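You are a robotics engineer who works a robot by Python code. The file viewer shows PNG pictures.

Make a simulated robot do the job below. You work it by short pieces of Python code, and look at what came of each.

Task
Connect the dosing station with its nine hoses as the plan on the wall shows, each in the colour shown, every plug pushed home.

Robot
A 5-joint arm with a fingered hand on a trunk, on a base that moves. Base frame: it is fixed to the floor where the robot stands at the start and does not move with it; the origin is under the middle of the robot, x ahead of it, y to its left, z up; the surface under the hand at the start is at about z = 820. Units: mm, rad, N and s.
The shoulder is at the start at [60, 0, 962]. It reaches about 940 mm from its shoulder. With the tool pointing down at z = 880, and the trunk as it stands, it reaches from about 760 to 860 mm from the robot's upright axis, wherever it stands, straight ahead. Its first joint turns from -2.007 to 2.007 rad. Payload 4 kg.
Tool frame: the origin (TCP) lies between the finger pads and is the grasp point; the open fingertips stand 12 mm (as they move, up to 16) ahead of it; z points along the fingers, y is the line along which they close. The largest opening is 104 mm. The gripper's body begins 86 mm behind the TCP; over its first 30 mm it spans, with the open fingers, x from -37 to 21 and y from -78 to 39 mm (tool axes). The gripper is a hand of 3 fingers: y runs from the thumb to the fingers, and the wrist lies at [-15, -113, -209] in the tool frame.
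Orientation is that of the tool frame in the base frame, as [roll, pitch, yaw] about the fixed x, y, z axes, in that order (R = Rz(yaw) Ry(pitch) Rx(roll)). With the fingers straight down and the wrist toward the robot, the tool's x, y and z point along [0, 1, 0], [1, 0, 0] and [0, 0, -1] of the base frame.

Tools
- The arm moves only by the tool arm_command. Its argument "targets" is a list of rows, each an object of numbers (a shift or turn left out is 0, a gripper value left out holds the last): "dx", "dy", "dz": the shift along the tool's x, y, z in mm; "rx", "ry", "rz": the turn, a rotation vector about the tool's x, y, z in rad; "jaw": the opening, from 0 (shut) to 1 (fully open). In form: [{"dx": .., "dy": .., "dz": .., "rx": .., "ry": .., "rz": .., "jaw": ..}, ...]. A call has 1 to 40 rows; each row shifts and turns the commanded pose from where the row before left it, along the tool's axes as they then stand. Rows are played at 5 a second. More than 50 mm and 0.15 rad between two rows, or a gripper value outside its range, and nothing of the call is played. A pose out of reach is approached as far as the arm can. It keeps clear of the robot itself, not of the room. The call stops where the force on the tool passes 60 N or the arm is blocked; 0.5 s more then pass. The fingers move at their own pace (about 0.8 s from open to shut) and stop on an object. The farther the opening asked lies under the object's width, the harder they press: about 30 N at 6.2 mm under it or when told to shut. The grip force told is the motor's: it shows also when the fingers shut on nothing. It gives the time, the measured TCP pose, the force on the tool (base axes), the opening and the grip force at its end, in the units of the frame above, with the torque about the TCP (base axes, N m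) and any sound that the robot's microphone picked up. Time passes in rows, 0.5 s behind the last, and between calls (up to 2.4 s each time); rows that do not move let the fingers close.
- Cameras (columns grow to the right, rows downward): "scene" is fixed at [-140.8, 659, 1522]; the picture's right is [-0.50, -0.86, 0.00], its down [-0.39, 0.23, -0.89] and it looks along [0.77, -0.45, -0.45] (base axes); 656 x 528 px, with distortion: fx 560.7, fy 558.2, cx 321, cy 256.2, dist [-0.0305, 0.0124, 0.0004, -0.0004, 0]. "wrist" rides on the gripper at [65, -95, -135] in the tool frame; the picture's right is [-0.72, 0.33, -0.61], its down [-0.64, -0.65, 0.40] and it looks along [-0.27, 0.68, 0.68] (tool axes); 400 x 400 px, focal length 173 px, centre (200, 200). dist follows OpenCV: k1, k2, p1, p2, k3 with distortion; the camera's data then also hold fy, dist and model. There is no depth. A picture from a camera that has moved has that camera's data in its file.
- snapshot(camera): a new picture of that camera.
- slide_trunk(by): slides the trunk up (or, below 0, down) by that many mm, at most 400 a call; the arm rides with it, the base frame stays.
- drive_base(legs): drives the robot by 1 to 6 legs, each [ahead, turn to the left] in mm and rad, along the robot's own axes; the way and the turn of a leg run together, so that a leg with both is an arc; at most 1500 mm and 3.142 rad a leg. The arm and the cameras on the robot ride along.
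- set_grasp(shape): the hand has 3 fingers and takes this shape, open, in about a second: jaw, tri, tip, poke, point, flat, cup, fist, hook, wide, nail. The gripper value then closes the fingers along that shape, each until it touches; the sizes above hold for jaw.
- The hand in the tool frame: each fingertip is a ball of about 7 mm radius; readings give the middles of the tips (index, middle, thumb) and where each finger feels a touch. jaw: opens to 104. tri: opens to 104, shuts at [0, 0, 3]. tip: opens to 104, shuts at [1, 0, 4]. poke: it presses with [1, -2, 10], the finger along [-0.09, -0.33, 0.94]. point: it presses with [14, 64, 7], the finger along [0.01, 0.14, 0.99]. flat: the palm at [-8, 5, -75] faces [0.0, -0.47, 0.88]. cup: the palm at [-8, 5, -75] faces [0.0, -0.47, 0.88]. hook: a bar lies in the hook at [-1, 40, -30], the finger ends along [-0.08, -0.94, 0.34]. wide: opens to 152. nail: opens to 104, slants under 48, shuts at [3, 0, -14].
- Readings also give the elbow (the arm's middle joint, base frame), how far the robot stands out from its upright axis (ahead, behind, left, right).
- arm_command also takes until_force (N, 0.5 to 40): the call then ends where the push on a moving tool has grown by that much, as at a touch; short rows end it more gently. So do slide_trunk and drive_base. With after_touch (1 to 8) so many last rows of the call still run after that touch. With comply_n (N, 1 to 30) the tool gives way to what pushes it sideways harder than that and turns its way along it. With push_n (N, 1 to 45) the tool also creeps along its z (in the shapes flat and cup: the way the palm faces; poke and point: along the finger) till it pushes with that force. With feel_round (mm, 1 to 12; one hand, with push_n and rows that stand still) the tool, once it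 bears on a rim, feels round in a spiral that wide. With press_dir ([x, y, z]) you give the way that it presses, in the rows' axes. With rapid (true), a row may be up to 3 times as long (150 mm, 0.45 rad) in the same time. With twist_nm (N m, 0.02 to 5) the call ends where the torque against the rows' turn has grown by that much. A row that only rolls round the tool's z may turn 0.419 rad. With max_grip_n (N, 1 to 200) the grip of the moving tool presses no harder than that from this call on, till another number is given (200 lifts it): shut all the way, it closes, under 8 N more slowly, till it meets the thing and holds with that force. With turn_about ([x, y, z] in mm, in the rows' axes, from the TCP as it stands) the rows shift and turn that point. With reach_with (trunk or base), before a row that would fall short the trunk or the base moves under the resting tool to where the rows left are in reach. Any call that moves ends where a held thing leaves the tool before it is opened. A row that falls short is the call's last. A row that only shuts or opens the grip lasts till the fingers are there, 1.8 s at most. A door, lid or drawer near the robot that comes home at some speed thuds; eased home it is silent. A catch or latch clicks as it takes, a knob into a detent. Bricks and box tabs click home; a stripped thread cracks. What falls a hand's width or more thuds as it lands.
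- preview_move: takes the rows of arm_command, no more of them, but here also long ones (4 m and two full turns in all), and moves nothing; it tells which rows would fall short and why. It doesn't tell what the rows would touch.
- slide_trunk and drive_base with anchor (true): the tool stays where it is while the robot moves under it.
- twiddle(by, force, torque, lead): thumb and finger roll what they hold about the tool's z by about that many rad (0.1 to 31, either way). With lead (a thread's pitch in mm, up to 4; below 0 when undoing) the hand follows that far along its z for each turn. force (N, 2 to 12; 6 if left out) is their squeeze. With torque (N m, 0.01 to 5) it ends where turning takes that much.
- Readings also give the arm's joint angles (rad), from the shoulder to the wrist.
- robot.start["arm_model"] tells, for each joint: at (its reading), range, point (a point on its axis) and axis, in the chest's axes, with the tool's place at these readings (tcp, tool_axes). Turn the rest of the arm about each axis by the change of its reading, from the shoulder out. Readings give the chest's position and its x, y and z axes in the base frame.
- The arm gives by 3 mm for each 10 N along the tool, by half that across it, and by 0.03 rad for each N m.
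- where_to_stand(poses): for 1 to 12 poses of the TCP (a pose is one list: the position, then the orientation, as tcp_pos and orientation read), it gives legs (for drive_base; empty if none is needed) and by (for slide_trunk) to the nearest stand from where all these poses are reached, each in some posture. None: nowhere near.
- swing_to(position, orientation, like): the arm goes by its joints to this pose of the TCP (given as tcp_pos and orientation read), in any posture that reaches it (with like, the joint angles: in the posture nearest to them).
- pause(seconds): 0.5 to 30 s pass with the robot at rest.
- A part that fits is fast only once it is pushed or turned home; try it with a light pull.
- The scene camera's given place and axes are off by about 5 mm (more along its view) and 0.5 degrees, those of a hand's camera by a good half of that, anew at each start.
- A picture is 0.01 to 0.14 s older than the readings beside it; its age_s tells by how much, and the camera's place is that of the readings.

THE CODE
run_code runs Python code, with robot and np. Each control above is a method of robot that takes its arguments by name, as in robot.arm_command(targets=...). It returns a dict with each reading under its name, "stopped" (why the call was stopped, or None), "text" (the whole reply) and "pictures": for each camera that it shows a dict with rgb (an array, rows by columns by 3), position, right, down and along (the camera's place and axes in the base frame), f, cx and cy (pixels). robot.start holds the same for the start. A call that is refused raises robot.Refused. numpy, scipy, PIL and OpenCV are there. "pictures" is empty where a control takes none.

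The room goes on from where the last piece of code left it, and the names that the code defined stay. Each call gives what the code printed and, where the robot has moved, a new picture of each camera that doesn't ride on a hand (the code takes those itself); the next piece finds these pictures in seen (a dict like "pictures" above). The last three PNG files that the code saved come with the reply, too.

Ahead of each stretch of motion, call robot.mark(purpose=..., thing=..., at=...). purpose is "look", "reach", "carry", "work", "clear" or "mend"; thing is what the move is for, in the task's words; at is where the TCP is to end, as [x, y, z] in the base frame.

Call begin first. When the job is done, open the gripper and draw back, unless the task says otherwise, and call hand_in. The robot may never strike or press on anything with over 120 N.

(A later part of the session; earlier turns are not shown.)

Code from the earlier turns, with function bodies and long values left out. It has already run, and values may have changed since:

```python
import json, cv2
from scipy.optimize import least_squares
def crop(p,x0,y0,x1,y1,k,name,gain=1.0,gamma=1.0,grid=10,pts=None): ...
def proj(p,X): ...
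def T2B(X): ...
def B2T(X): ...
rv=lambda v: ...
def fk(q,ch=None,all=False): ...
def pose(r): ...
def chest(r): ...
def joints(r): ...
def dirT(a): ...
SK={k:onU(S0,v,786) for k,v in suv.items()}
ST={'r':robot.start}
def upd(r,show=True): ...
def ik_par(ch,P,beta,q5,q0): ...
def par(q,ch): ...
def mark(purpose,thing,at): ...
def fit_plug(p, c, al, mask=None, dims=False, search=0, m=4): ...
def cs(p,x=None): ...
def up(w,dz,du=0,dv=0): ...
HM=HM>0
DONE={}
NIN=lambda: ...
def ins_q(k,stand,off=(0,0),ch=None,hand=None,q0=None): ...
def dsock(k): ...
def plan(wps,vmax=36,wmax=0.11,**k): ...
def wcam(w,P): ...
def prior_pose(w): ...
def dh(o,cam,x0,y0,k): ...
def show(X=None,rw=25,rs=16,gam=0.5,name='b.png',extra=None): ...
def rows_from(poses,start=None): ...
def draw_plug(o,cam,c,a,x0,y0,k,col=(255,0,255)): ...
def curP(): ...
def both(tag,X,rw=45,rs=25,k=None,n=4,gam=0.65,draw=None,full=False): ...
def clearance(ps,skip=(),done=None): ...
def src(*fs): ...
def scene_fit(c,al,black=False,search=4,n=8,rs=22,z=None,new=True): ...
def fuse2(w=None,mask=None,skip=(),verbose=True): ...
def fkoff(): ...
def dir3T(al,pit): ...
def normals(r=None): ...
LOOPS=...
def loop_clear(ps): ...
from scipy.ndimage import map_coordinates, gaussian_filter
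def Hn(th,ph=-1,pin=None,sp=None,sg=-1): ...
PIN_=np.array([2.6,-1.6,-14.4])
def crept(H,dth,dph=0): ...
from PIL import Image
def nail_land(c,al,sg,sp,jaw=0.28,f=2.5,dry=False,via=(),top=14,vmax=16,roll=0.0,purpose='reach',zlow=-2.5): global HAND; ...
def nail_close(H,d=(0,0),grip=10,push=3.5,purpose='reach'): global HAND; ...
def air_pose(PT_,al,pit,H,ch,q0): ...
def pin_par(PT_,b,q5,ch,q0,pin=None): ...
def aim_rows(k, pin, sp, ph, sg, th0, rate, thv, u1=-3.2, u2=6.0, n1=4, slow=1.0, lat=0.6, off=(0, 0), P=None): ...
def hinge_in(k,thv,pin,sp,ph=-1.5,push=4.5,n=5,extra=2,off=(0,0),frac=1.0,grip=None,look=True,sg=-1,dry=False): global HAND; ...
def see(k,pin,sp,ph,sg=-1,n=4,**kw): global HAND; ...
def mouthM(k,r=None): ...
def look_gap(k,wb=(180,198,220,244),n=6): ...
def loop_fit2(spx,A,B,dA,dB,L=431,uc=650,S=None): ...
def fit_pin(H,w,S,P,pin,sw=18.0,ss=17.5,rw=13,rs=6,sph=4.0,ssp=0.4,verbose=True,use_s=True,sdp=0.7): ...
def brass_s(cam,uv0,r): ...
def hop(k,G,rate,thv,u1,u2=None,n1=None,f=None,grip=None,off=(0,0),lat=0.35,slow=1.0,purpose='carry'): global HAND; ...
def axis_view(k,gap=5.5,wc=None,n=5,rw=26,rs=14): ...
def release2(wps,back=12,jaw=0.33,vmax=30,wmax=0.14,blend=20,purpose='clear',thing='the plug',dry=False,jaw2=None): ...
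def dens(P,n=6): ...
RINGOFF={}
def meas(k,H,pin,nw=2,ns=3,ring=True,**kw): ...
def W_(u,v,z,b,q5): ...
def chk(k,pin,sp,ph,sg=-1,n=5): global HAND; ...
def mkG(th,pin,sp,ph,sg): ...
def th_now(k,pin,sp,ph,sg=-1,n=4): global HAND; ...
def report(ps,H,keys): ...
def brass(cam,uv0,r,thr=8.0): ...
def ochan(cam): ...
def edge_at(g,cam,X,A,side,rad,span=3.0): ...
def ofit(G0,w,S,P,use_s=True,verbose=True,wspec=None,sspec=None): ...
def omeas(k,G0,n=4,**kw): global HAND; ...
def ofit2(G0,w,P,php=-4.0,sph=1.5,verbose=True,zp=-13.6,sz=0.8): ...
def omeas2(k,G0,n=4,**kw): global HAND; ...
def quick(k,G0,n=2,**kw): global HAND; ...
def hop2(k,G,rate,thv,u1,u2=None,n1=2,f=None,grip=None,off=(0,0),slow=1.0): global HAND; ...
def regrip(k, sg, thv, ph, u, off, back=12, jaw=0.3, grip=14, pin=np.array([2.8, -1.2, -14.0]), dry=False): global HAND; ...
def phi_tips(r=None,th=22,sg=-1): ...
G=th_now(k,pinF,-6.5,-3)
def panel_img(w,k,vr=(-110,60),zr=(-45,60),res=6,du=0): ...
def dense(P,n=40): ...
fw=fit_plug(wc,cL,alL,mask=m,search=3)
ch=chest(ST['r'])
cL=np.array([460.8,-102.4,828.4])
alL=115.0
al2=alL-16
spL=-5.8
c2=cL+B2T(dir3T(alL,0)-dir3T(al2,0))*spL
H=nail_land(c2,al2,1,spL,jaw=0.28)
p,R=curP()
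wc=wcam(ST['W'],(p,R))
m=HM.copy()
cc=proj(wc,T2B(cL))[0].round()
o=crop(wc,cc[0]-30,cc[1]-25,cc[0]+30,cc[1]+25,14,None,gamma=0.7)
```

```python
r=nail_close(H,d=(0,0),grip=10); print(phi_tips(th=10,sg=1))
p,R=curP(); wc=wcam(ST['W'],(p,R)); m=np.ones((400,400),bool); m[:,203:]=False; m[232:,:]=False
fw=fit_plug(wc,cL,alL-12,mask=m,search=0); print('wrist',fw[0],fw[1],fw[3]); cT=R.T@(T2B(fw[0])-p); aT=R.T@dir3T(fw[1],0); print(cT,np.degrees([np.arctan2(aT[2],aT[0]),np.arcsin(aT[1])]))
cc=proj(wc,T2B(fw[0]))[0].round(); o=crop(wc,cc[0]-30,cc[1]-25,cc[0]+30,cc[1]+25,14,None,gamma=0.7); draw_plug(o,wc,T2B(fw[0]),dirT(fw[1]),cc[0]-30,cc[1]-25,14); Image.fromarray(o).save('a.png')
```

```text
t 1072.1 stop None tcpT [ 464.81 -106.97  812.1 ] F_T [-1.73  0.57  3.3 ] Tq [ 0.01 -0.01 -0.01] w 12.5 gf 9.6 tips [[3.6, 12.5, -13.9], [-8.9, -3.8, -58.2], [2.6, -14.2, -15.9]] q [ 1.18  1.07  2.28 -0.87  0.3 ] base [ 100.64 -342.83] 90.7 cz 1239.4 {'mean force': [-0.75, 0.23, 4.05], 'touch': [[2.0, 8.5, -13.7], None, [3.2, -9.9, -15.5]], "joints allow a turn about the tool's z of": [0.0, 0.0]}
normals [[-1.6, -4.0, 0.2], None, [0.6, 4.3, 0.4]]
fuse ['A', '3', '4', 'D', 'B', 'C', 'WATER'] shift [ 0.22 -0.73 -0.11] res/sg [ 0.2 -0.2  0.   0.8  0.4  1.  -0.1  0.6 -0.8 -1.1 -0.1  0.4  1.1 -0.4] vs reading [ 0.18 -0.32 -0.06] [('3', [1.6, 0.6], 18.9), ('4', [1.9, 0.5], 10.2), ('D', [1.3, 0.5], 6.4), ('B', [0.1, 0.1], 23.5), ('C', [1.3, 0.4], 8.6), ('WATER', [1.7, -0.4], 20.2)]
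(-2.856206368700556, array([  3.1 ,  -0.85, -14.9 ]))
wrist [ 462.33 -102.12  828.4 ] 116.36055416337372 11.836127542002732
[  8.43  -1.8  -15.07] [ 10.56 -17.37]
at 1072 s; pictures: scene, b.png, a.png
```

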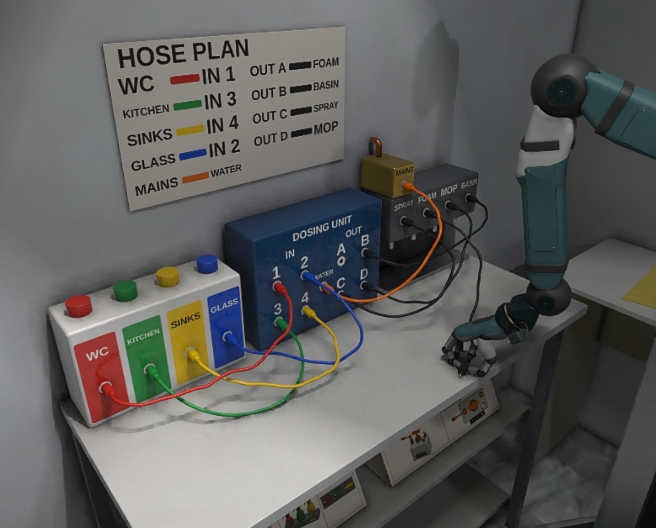

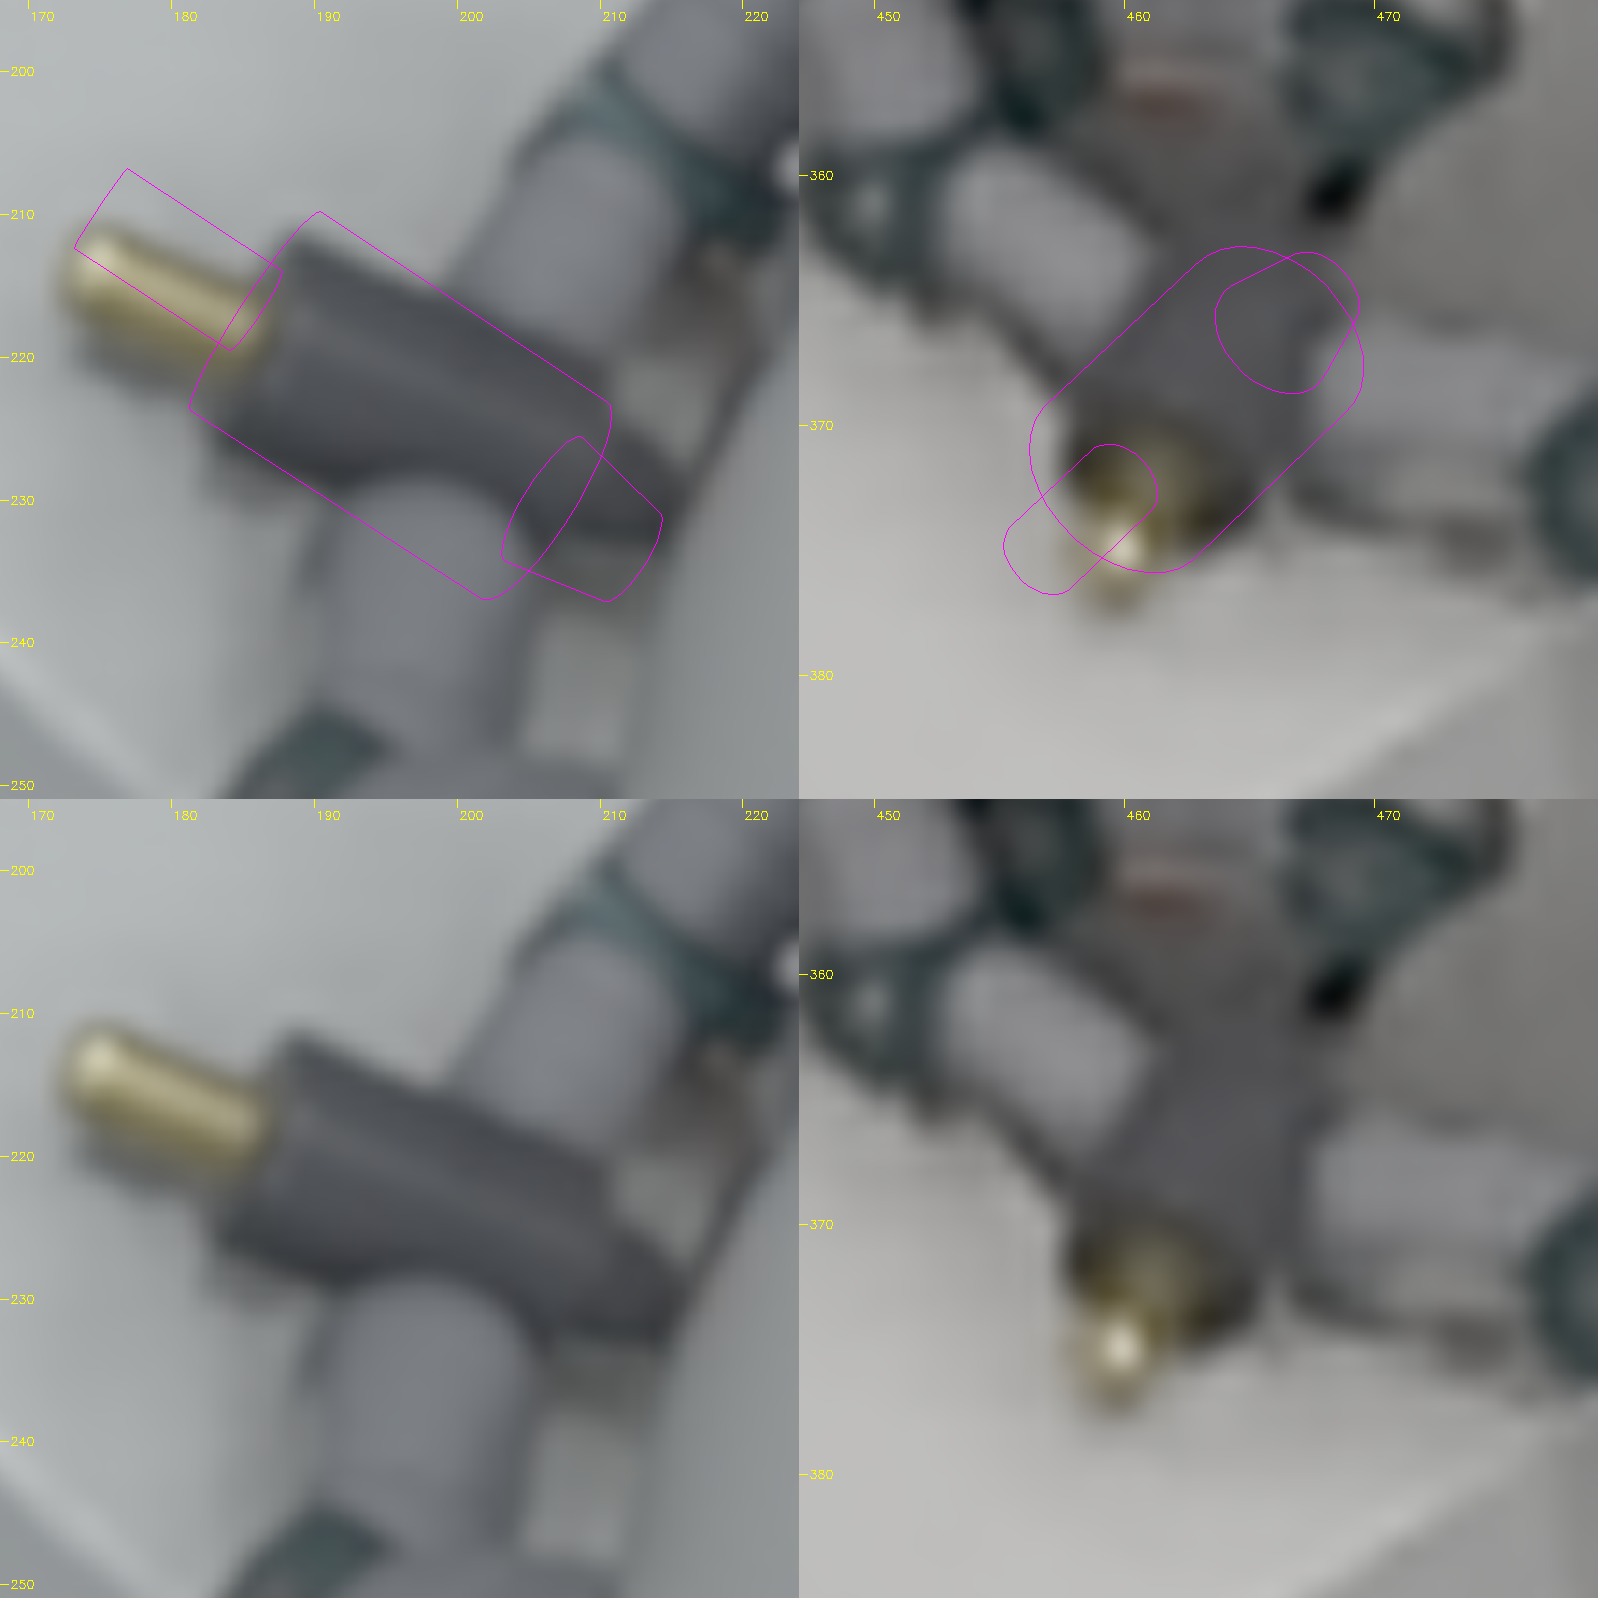

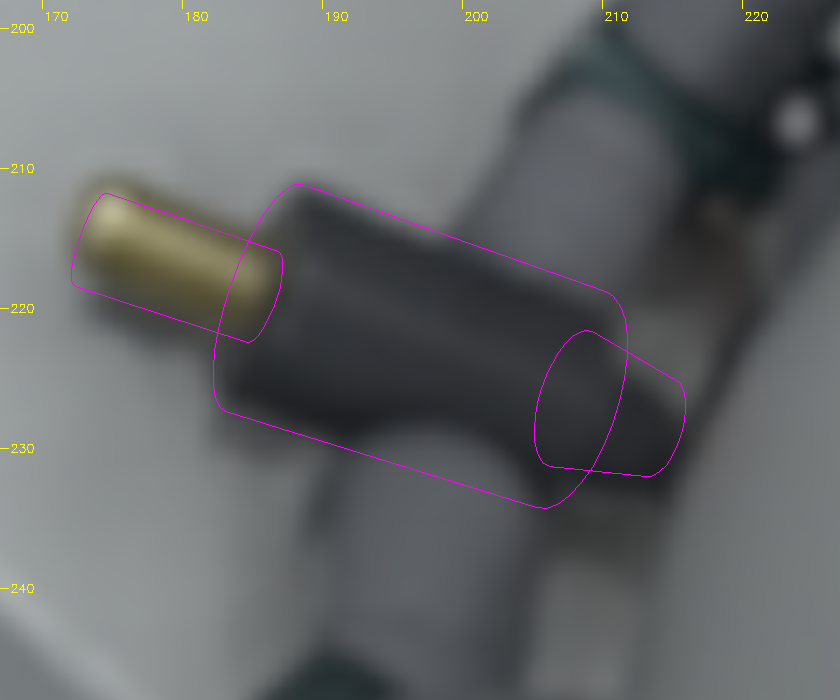

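```python
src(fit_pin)
ch=chest(ST['r']); q0=joints(ST['r']); s0=par(q0,ch); ps=[]; q=q0
for dz,du in ((3,0),(9,0.5),(17,2),(24,4),(27,5)):
    w_=up(s0,dz,du,0); q,e=ik_par(ch,w_[:3],w_[3],w_[4],q); ps.append(fk(q,ch))
rows=rows_from(ps,start=fk(q0,ch))
mark('carry','black hose to A',ps[-1][0]); r=upd(robot.arm_command(targets=rows,max_grip_n=17)); normals(); print(phi_tips(th=10,sg=1))
RINGOFF.clear(); pinA=np.array([3.0,-1.0,-14.8])
G=meas('A',mkG(10,pinA,-5.8,-6,1),pinA,ring=False,use_s=False,sw=17.7); print({k_:(np.round(v,2) if not isinstance(v,str) else v) for k_,v in G.items()}); HAND=G
p,R=curP(); show(p+R@(G['c']+4*G['a']),rw=28,rs=16,gam=0.6)
```

```text
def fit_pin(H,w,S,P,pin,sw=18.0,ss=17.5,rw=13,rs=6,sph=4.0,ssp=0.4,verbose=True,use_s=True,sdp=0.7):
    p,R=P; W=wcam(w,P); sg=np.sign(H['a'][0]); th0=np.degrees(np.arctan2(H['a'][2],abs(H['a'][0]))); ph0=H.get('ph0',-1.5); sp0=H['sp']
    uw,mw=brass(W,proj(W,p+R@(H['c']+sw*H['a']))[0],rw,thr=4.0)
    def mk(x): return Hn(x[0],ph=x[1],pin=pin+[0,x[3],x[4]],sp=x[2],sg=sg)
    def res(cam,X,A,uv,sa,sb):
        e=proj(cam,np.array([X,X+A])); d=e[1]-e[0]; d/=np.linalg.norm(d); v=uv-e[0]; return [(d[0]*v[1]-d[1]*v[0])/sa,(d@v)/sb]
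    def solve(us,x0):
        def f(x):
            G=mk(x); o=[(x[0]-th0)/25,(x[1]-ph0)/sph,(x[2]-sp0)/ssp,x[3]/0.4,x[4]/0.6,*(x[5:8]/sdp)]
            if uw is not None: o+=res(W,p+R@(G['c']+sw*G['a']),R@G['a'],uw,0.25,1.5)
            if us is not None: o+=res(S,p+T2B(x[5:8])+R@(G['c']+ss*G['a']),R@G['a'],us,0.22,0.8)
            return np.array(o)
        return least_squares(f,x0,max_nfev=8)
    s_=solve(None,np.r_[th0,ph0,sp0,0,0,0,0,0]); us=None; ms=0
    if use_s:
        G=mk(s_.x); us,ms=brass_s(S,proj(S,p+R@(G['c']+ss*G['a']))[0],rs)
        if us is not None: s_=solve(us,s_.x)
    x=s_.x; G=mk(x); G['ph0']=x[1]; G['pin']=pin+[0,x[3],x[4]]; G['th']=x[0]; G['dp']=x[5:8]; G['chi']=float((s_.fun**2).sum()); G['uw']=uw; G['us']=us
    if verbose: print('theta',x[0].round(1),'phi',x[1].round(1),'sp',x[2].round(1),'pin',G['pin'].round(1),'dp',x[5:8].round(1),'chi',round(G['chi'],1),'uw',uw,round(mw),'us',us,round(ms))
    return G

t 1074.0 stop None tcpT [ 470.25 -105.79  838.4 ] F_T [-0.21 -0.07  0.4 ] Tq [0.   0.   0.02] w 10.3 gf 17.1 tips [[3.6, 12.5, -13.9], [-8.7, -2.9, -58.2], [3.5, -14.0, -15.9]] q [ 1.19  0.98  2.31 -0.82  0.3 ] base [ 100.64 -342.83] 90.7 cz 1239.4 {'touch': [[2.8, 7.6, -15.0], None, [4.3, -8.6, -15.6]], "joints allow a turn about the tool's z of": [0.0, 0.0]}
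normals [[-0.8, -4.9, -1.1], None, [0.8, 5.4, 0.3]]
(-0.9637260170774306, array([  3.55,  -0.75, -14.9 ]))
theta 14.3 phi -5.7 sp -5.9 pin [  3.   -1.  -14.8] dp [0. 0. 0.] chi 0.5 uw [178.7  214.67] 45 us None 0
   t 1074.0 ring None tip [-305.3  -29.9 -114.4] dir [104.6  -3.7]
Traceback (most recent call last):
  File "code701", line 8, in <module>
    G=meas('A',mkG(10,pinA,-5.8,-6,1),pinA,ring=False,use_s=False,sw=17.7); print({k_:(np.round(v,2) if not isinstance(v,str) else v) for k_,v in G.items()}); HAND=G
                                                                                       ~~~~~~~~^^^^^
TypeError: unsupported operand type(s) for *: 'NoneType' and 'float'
at 1074 s; pictures: scene
```

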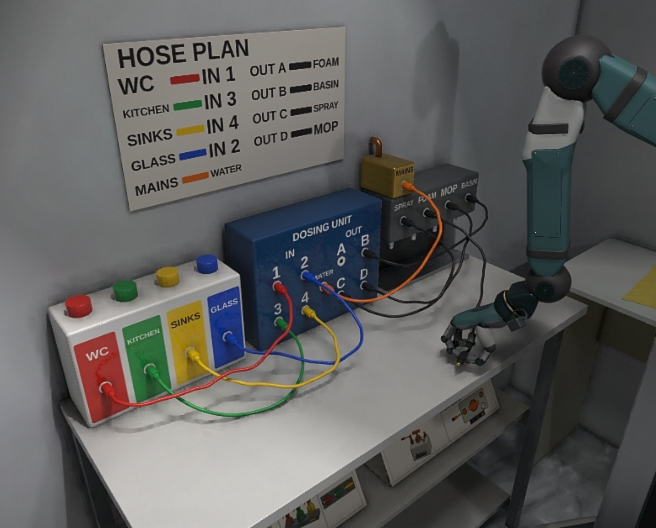

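```python
both('held',pose(ST['r'])[0],n=8); fuse2(mask=HM,skip=tuple(DONE))
p,R=curP(); G=fit_pin(mkG(10,pinA,-5.8,-4,1),ST['W'],cs(ST['S']),(p,R),pinA,sw=17.7,use_s=True); HAND=G
show(p+R@(G['c']+4*G['a']),rw=28,rs=16,gam=0.6)
```

```text
fuse ['A'] shift [ 0.   -0.11 -0.15] res/sg [0.  0.1] vs reading [ 0.12  0.12 -0.58] []
theta 13.5 phi -6.2 sp -5.9 pin [  3.   -1.1 -14.7] dp [-0.6 -0.1 -0.3] chi 2.3 uw [178.69 214.67] 47 us [458.22 363.17] 31
at 1074 s; pictures: b.png
```

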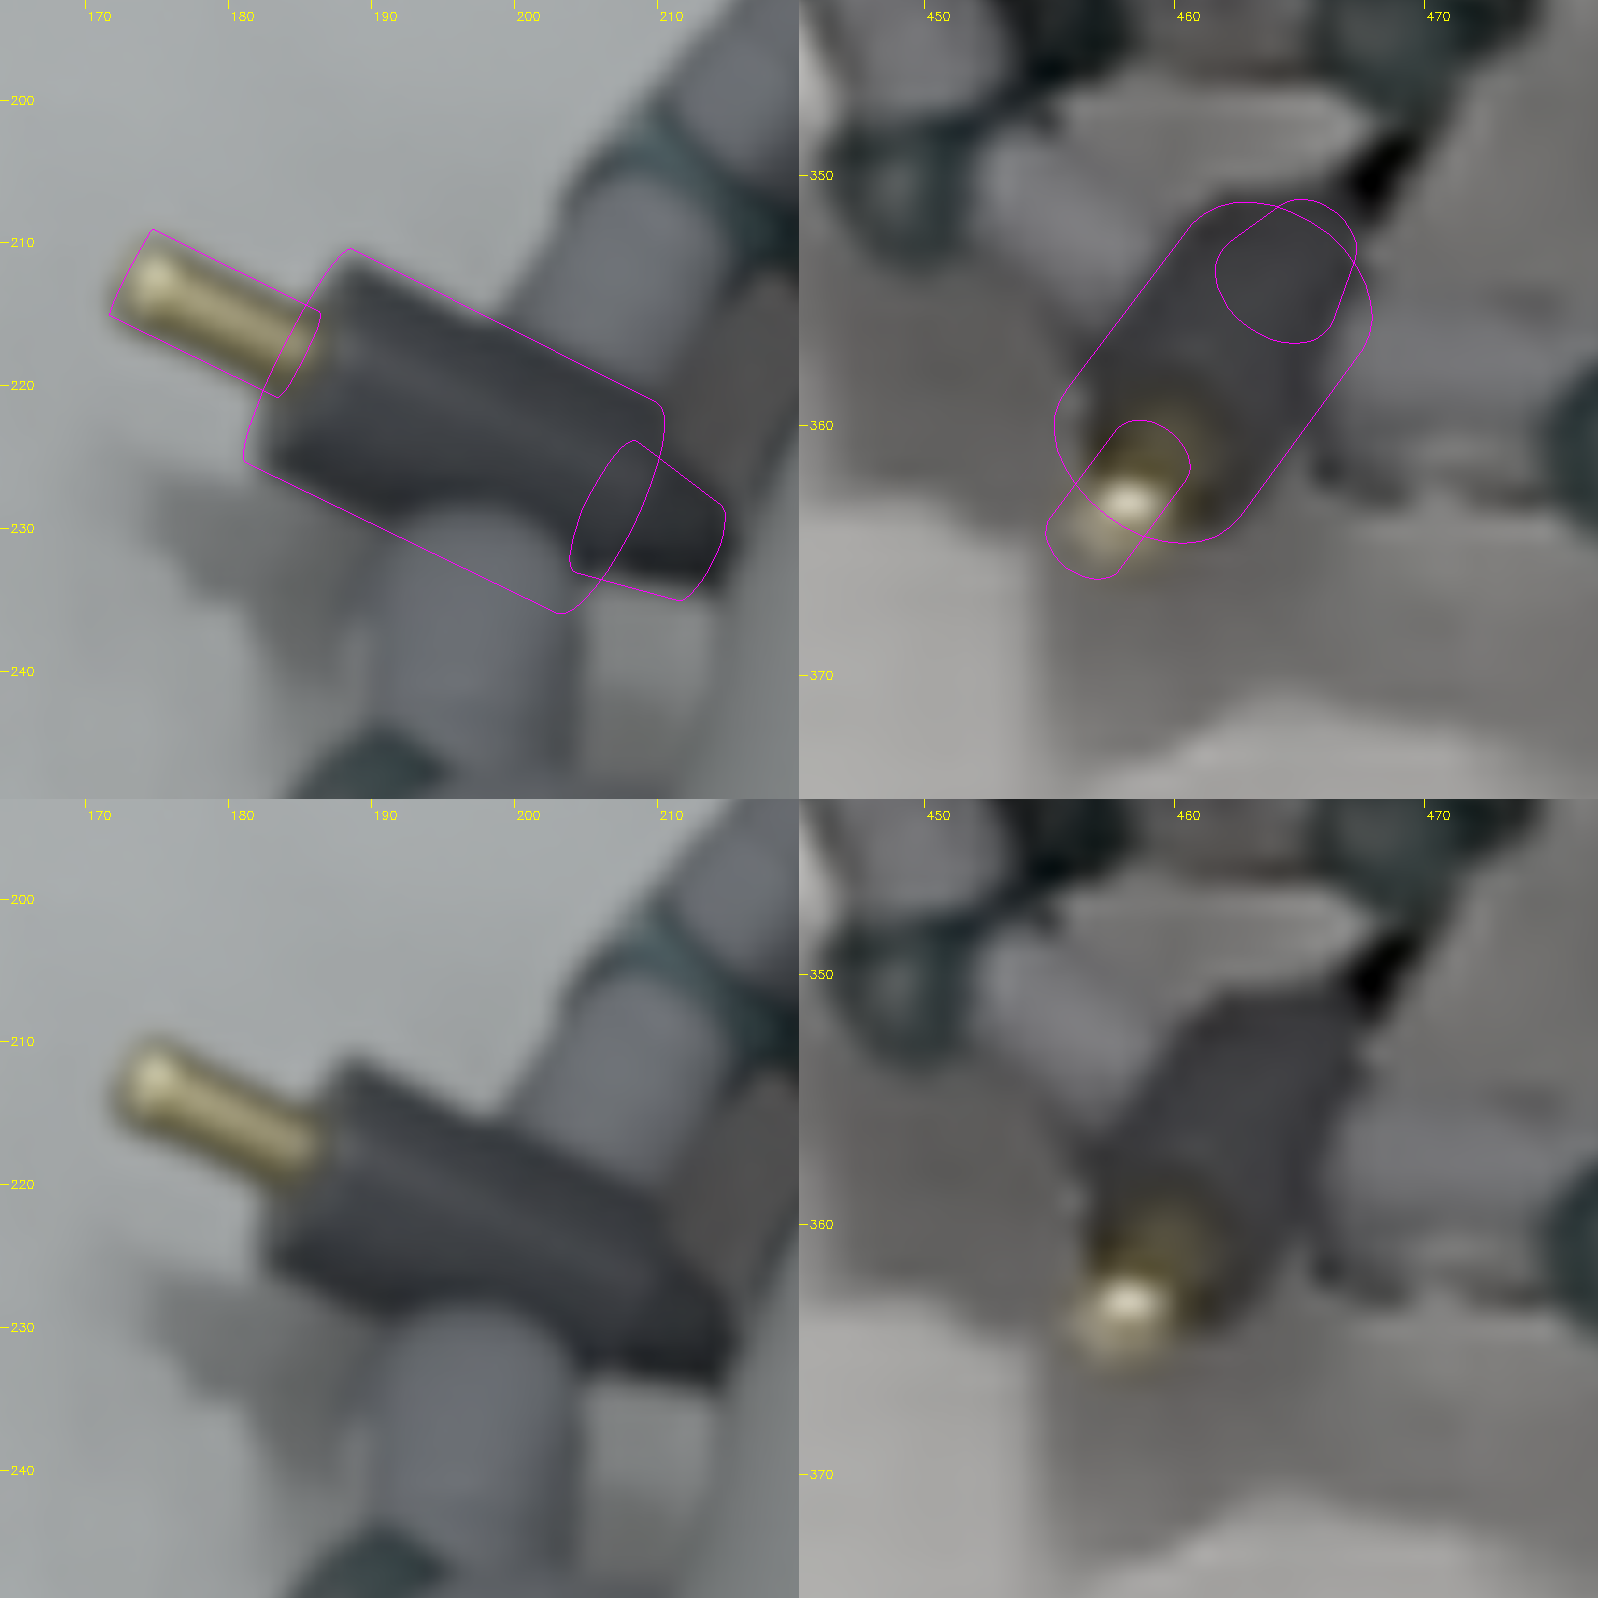

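```python
k='A'; ch=chest(ST['r']); q0=joints(ST['r']); s0=par(q0,ch); hoseA=LOOPS.pop('A-FOAM')
H=Hn(11,ph=-6,pin=pinA,sp=-5.9,sg=1)
qa=ins_q('A',13,off=-fkoff()[1:]+[0,-0.5],hand=H); g=par(qa,ch); print(qa.round(2),B2T(g[:3]),g[3:],clearance([fk(qa,ch),fk(ins_q('A',-3,hand=H),ch)]))
def plug_clear(ps,H):
    out={}
    for kk,L in LOOPS.items():
        d=min(np.linalg.norm(B2T(p+(H['c']+np.array([-40,-20,-10,0,10,22])[:,None]*H['a'])@R.T)[:,None]-L[None],axis=2).min() for p,R in ps)-10
        if d<30: out[kk]=round(d,1)
    return out
best=[]
for v2,z2,q2 in ((-60,975,1.6),(-40,975,1.6),(-40,1000,1.6),(-60,1000,1.6),(-30,985,1.8),(-50,985,1.85),(-20,975,1.8)):
  for dv3,dz3 in ((0,5),(8,10),(15,15),(8,25),(20,5),(0,20)):
    wps=[W_(490,-92,900,2.6,0.8),W_(560,v2,z2,2.85,q2),up(g,dz3,-65,dv3),up(g,0,-18,0),g]
    try: qs,ps=plan(wps,vmax=38,wmax=0.12,blend=40,ease=2.5)
    except AssertionError: continue
    c=clearance(ps); l=loop_clear(ps); pc=plug_clear(ps,H); m=min([v[0] for kk,v in l.items() if kk!='B-BASIN']+list(pc.values())+[30])
    best.append((m,(v2,z2,q2,dv3,dz3),len(ps),c,l,pc))
for b in sorted(best,key=lambda b:-b[0])[:8]: print(b)
```

```text
[1.23 1.05 1.2  0.8  2.12] [722.28 -37.55 953.12] [3.05 2.12] {'dos': (15.5, 9), 'plug B': (5.7, 4)}
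(30, (-40, 1000, 1.6, 8, 25), 20, {'plug B': (8.5, 4)}, {'B-BASIN': (11.7, 4, 19)}, {})
(27.7, (-30, 985, 1.8, 8, 25), 20, {'plug B': (8.5, 4)}, {'B-BASIN': (11.7, 4, 19), 'orange': (27.7, 4, 15)}, {})
(27.4, (-40, 1000, 1.6, 15, 15), 20, {'plug B': (8.5, 4)}, {'B-BASIN': (11.7, 4, 19), 'orange': (27.4, 4, 15)}, {})
(26.7, (-60, 1000, 1.6, 8, 25), 20, {'plug B': (8.5, 4)}, {'B-BASIN': (11.7, 4, 19), 'orange': (26.7, 4, 14)}, {})
(26.7, (-20, 975, 1.8, 8, 25), 23, {'plug B': (8.5, 4)}, {'B-BASIN': (11.7, 4, 22), 'orange': (26.7, 4, 18)}, {})
(25.3, (-30, 985, 1.8, 15, 15), 20, {'plug B': (8.5, 4)}, {'B-BASIN': (11.7, 4, 19), 'orange': (25.3, 4, 15)}, {})
(24.4, (-40, 1000, 1.6, 0, 20), 20, {'plug B': (8.5, 4)}, {'B-BASIN': (11.7, 4, 19), 'orange': (24.4, 4, 15)}, {})
(24.4, (-60, 1000, 1.6, 15, 15), 20, {'plug B': (8.5, 4)}, {'B-BASIN': (11.7, 4, 19), 'orange': (24.4, 4, 15)}, {})
at 1074 s; pictures: none, as the robot has not moved
```

```python
wps=[W_(490,-92,900,2.6,0.8),W_(560,-45,992,2.85,1.65),up(g,18,-65,8),up(g,0,-18,0),g]
qs,ps=plan(wps,vmax=38,wmax=0.12,blend=40,ease=2.5); print(len(ps),clearance(ps),loop_clear(ps),plug_clear(ps,H))
rows=rows_from(ps); assert 'every row' in robot.preview_move(targets=rows)['text']
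mark('carry','black hose to A',ps[-1][0]); r=upd(robot.arm_command(targets=rows,max_grip_n=17)); normals(); print(phi_tips(th=10,sg=1))
def lookA(Hp,n=4,use_s=False):
    global HAND
    both('at A',T2B(SK['A']),n=n); fuse2(mask=HM,skip=('A',)); p,R=curP()
    G=fit_pin(Hp,ST['W'],cs(ST['S']),(p,R),pinA,sw=17.7,use_s=use_s,sph=2.5); HAND=G; a=B2T(R@G['a']); G['tip']=B2T(p+R@(G['c']+23*G['a']))-SK['A']
    print('tip',G['tip'].round(2),'dir',np.degrees([np.arctan2(a[1],a[0]),np.arcsin(a[2])]).round(1),'pinch',(B2T(p+R@G['pin'])-SK['A']).round(2),'M',mouthM('A'),clearance([(p,R)]))
    show(p+R@(G['c']+12*G['a']),rw=28,rs=16,gam=0.6,extra=dsock('A')); return G
G=lookA(mkG(11,pinA,-5.9,-6,1))
```

```text
20 {'plug B': (8.5, 4)} {'B-BASIN': (11.7, 4, 19), 'orange': (23.7, 4, 15)} {}
t 1078.4 stop None tcpT [721.45 -37.51 952.8 ] F_T [-0.83 -0.78 -0.9 ] Tq [-0.   -0.01  0.01] w 10.2 gf 17.0 tips [[3.1, 11.3, -14.1], [-8.7, -2.9, -58.2], [3.5, -14.0, -15.9]] q [1.23 1.04 1.21 0.79 2.13] base [ 100.64 -342.83] 90.7 cz 1239.4 {'touch': [[3.0, 8.3, -14.7], None, [3.8, -8.7, -16.0]], "joints allow a turn about the tool's z of": [0.0, 0.0]}
normals [[-0.1, -3.0, -0.6], None, [0.3, 5.3, -0.1]]
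(0.184243526640855, array([  3.3 ,  -1.35, -15.  ]))
fuse [] shift [0. 0. 0.] res/sg [] vs reading [-0.82  0.09 -0.03] []
theta 16.9 phi -6.0 sp -5.9 pin [  3.   -1.  -14.8] dp [0. 0. 0.] chi 0.1 uw [178.88 215.63] 50 us None 0
tip [-17.8    3.    -2.69] dir [ 3.5 -4.1] pinch [-46.6    1.26  -0.6 ] M [-21. -41.  55.] {'plug B': (8.8, 4)}
at 1079 s; pictures: scene, b.png
```

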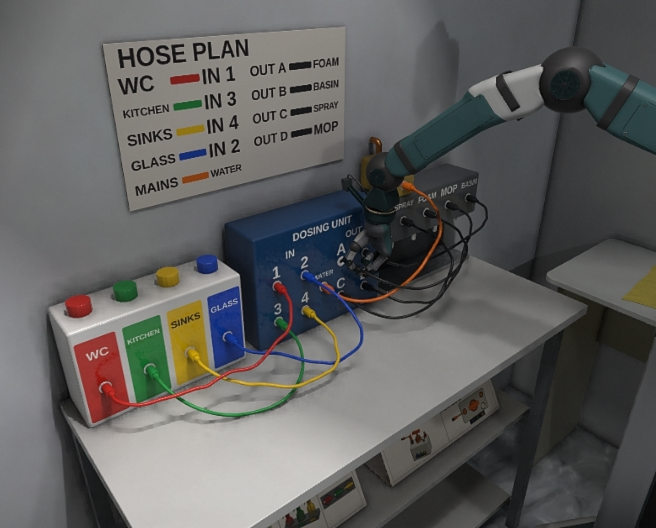

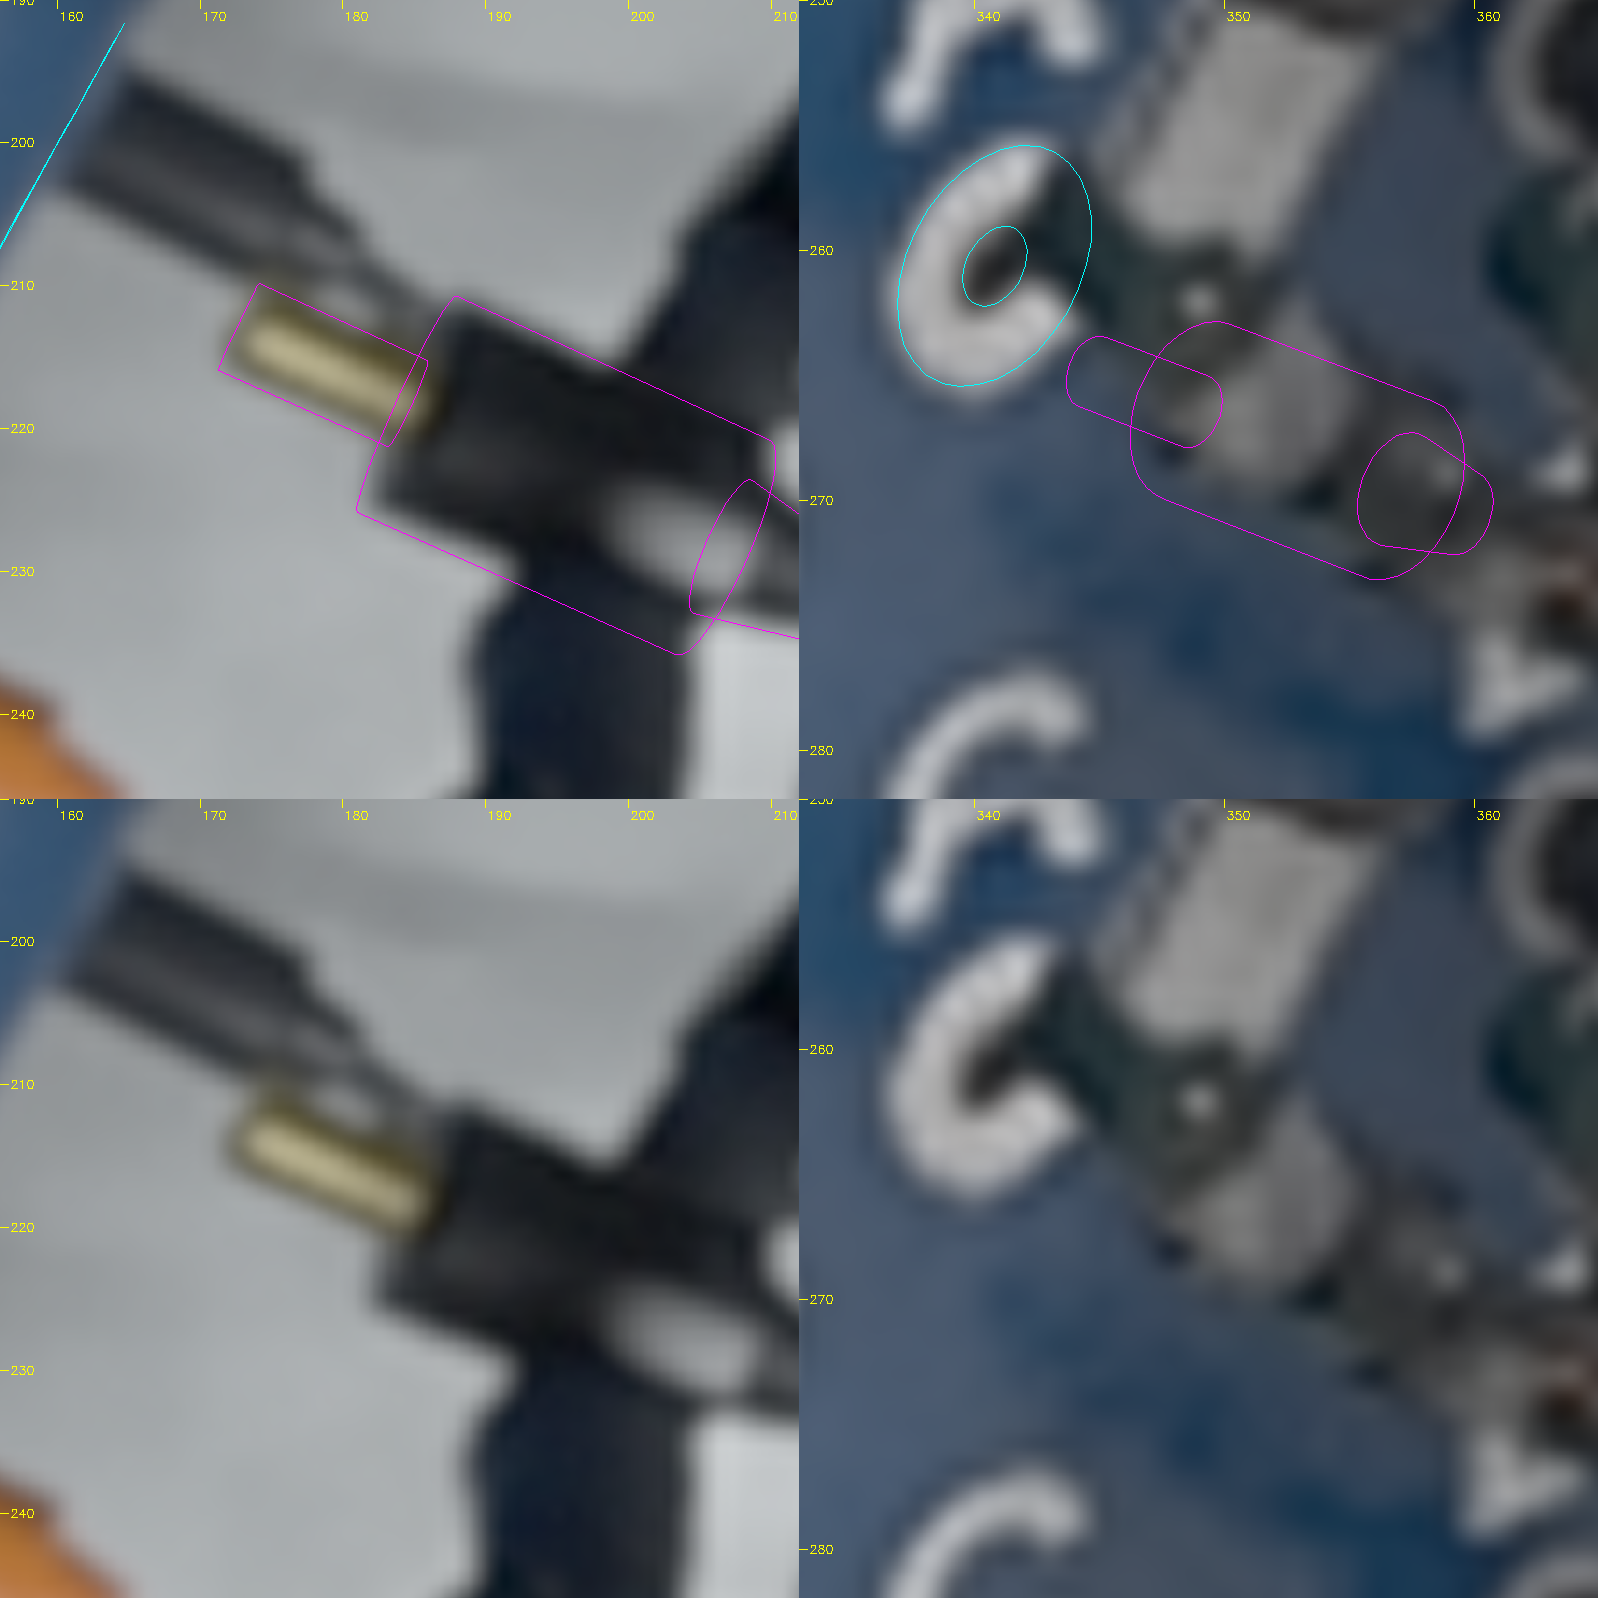

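```python
S2=cs(ST['S']); o=crop(S2,325,225,485,330,10,'a.png',gamma=0.7,grid=10)
rgb=S2['rgb'].astype(float); x0,y0,x1,y1=335,255,370,280; pa=rgb[y0:y1,x0:x1]
yb=(pa[...,0]+pa[...,1])/2-pa[...,2]; im=np.clip((yb+35)*4.5,0,255).astype(np.uint8); im=cv2.resize(im,None,fx=26,fy=26,interpolation=cv2.INTER_CUBIC); im=np.dstack([im]*3).copy()
o2=crop(S2,x0,y0,x1,y1,26,None,gamma=0.45); dh(im,S2,x0-0.5,y0-0.5,26)
Image.fromarray(np.hstack([o2[:650,:910],im[:650,:910]])).save('b.png')
crop(ST['W'],0,0,400,400,2.5,'c.png',gamma=0.7,grid=50)
```

```text
at 1079 s; pictures: a.png, b.png, c.png
```

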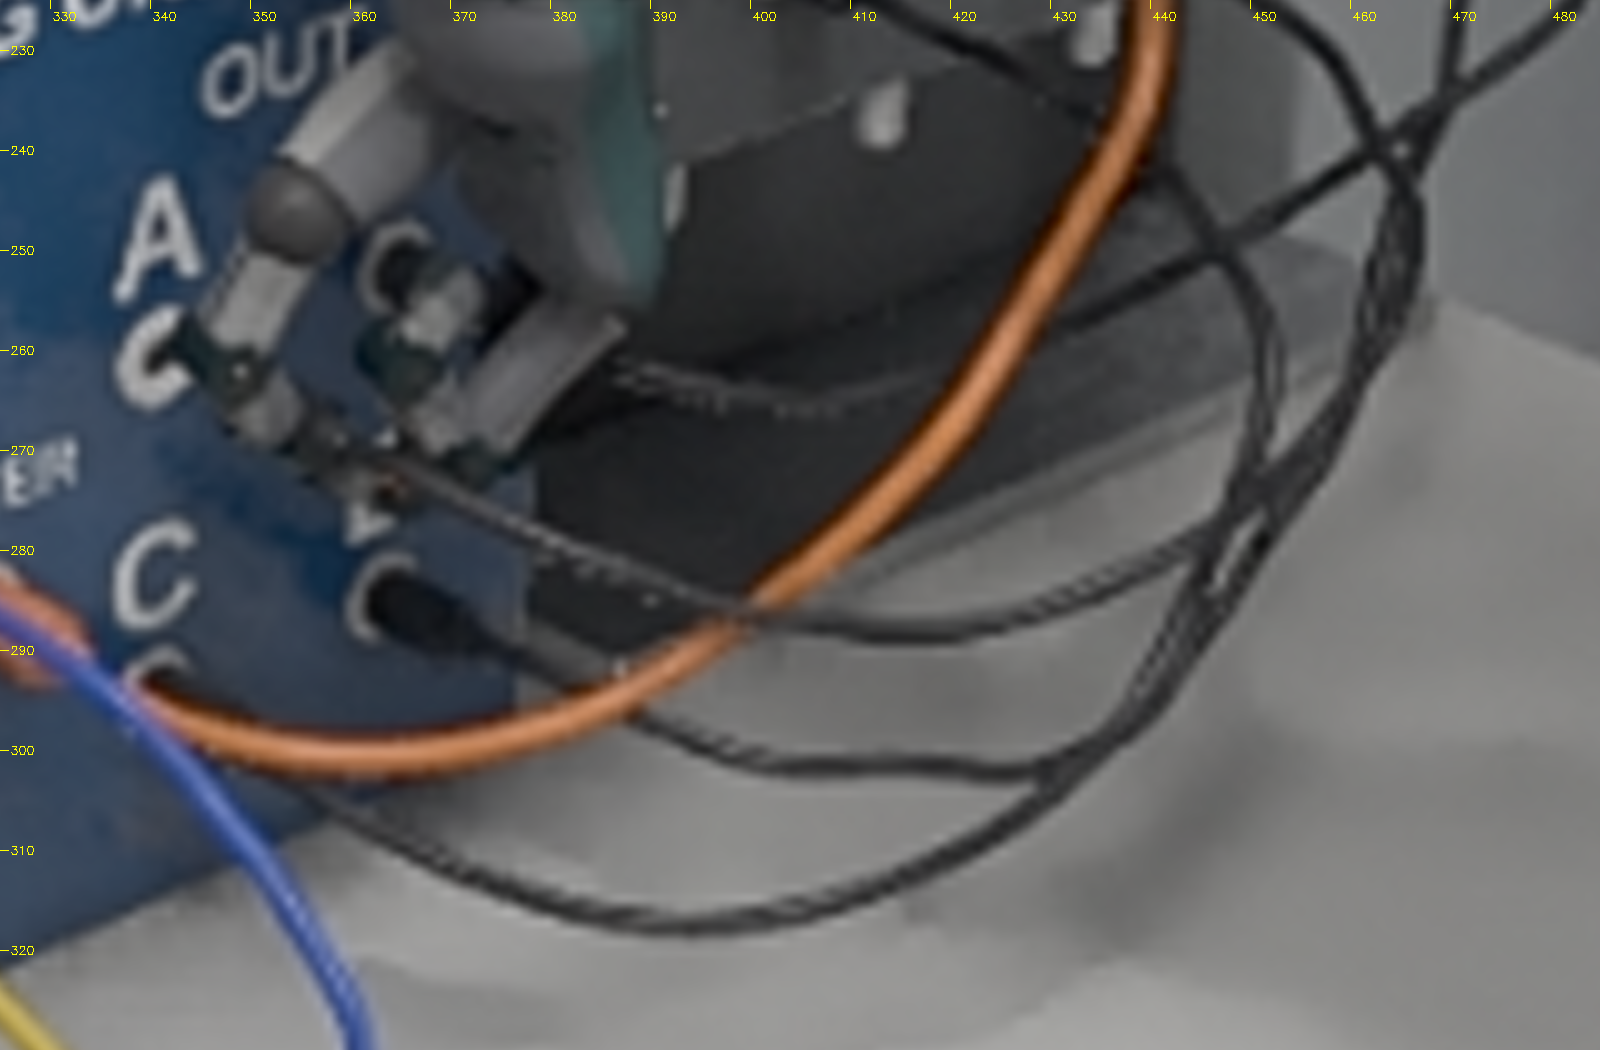

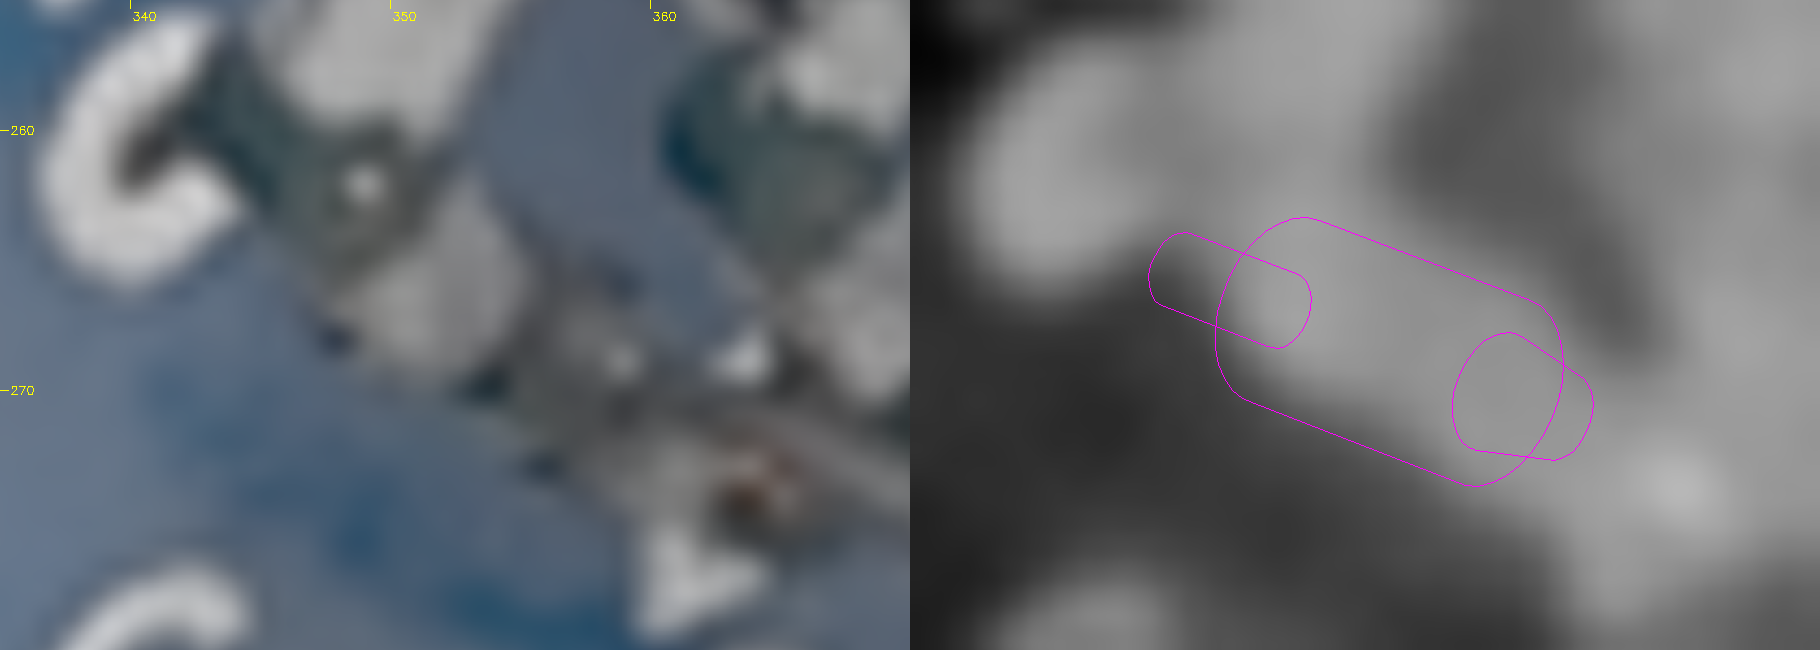

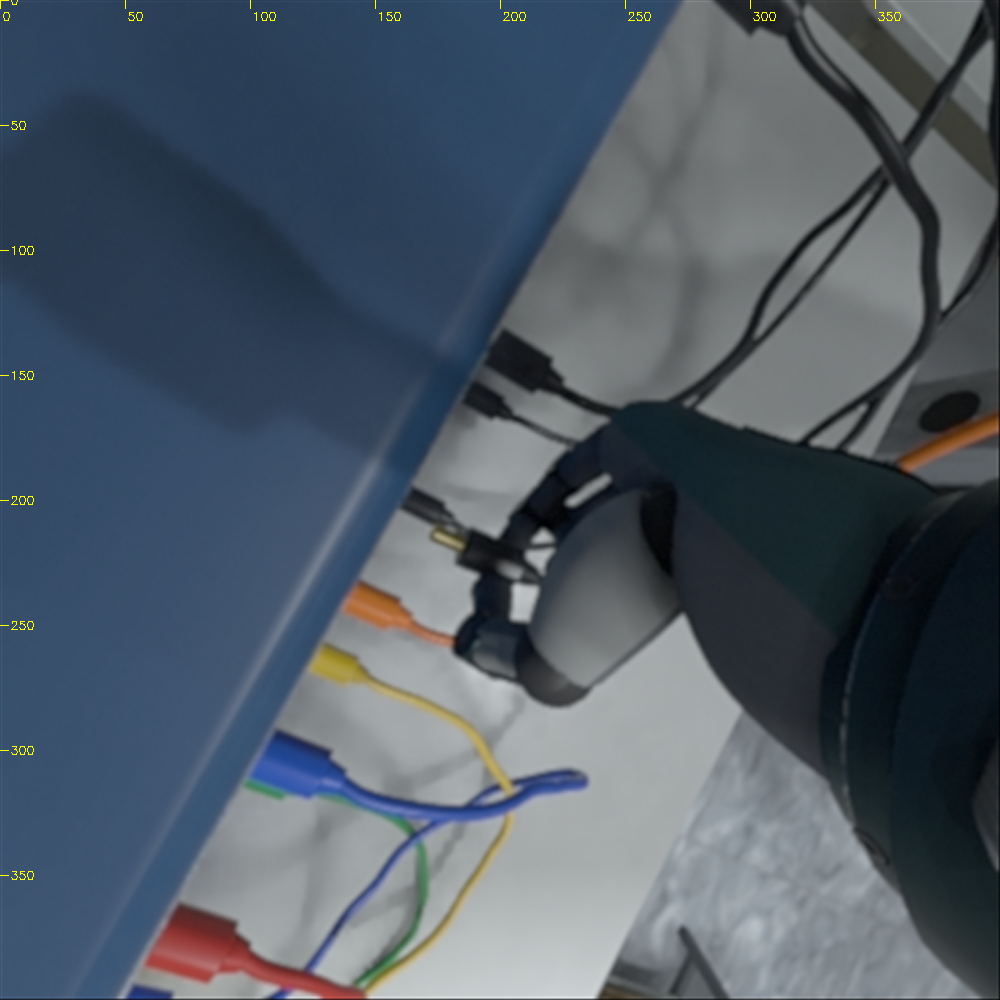

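```python
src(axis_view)
def side_centre(cam,k,us=np.arange(-19,-5,1.0),plot=None):
    # lateral position (mm, along the silhouette normal) of a seated plug's body
    n_=NIN(); X=T2B(SK[k])+us[:,None]*n_; nn=np.cross(n_,X-cam['position']); nn/=np.linalg.norm(nn,axis=1)[:,None]; ts=np.arange(-13,13.01,0.1)
    P=(X[:,None]+ts[None,:,None]*nn[:,None]).reshape(-1,3); uv=proj(cam,P); im=cam['rgb'].astype(float)
    pr=np.stack([map_coordinates(im[...,c],uv[:,::-1].T,order=3,mode='nearest') for c in range(3)],-1).reshape(len(us),len(ts),3).mean(0)
    g=pr.min(1); d=np.gradient(g,ts); e=[]
    for sgn,sel in ((-1,(ts<-3.5)&(ts>-11)),(1,(ts>3.5)&(ts<11))):
        dd=np.where(sel,sgn*d,0); i=dd.argmax(); w=np.clip(dd-0.4*dd[i],0,None)*(abs(ts-ts[i])<3); e.append((w*ts).sum()/w.sum())
    c=(e[0]+e[1])/2; Xc=X.mean(0); return c,e[1]-e[0],proj(cam,Xc+c*nn.mean(0))[0],Xc,nn.mean(0)
def pose_from_above(w,ks,verbose=True):
    Pp=prior_pose(w); cam=wcam(w,Pp); ob=[]
    for kk in ks:
        c,wd,uv,Xc,nn=side_centre(cam,kk); ob.append((uv,Xc,nn))
        if verbose: print('  ',kk,'off',round(c*np.sign(B2T(nn)[1]),2),'width',round(wd,1),uv.round(1))
    def un(x): return Pp[0]+T2B(x[:3]),rv(T2B(x[3:])*1e-3)@Pp[1]
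    def f(x):
        c=wcam(w,un(x)); o=[]
        for uv,Xc,nn in ob:
            e=proj(c,np.array([Xc,Xc+NIN()])); d=e[1]-e[0]; d/=np.linalg.norm(d); v=uv-e[0]; o.append((d[0]*v[1]-d[1]*v[0])/0.2)
        return np.r_[x[:3]/1.2,x[3:]/2.5,o]
    s_=least_squares(f,np.zeros(6),loss='soft_l1'); P=un(s_.x); print('shift',s_.x.round(2),'res',s_.fun[6:].round(1),'vs reading',B2T(P[0]-w['tcp'][0]).round(2)); return P
Pa=pose_from_above(ST['W'],['B','D','C','WATER','4','2','1'])
```

```text
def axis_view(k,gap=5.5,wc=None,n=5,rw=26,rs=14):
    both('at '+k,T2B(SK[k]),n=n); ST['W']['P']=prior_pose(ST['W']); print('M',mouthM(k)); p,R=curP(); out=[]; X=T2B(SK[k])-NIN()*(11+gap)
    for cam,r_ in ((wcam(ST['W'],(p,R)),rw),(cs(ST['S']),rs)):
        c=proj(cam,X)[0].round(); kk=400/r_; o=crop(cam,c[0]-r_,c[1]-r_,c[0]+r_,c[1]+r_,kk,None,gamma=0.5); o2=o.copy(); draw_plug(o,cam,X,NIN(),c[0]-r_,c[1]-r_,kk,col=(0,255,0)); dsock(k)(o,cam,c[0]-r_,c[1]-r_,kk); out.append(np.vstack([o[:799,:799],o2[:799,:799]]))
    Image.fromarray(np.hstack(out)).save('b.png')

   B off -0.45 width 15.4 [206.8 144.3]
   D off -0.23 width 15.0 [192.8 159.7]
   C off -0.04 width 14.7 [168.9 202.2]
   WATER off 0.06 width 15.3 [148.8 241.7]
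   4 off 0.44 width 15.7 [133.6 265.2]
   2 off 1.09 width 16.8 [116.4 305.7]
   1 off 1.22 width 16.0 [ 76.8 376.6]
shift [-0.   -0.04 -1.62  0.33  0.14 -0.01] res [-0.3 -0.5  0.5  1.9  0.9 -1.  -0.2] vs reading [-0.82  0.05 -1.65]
at 1079 s; pictures: none, as the robot has not moved
```

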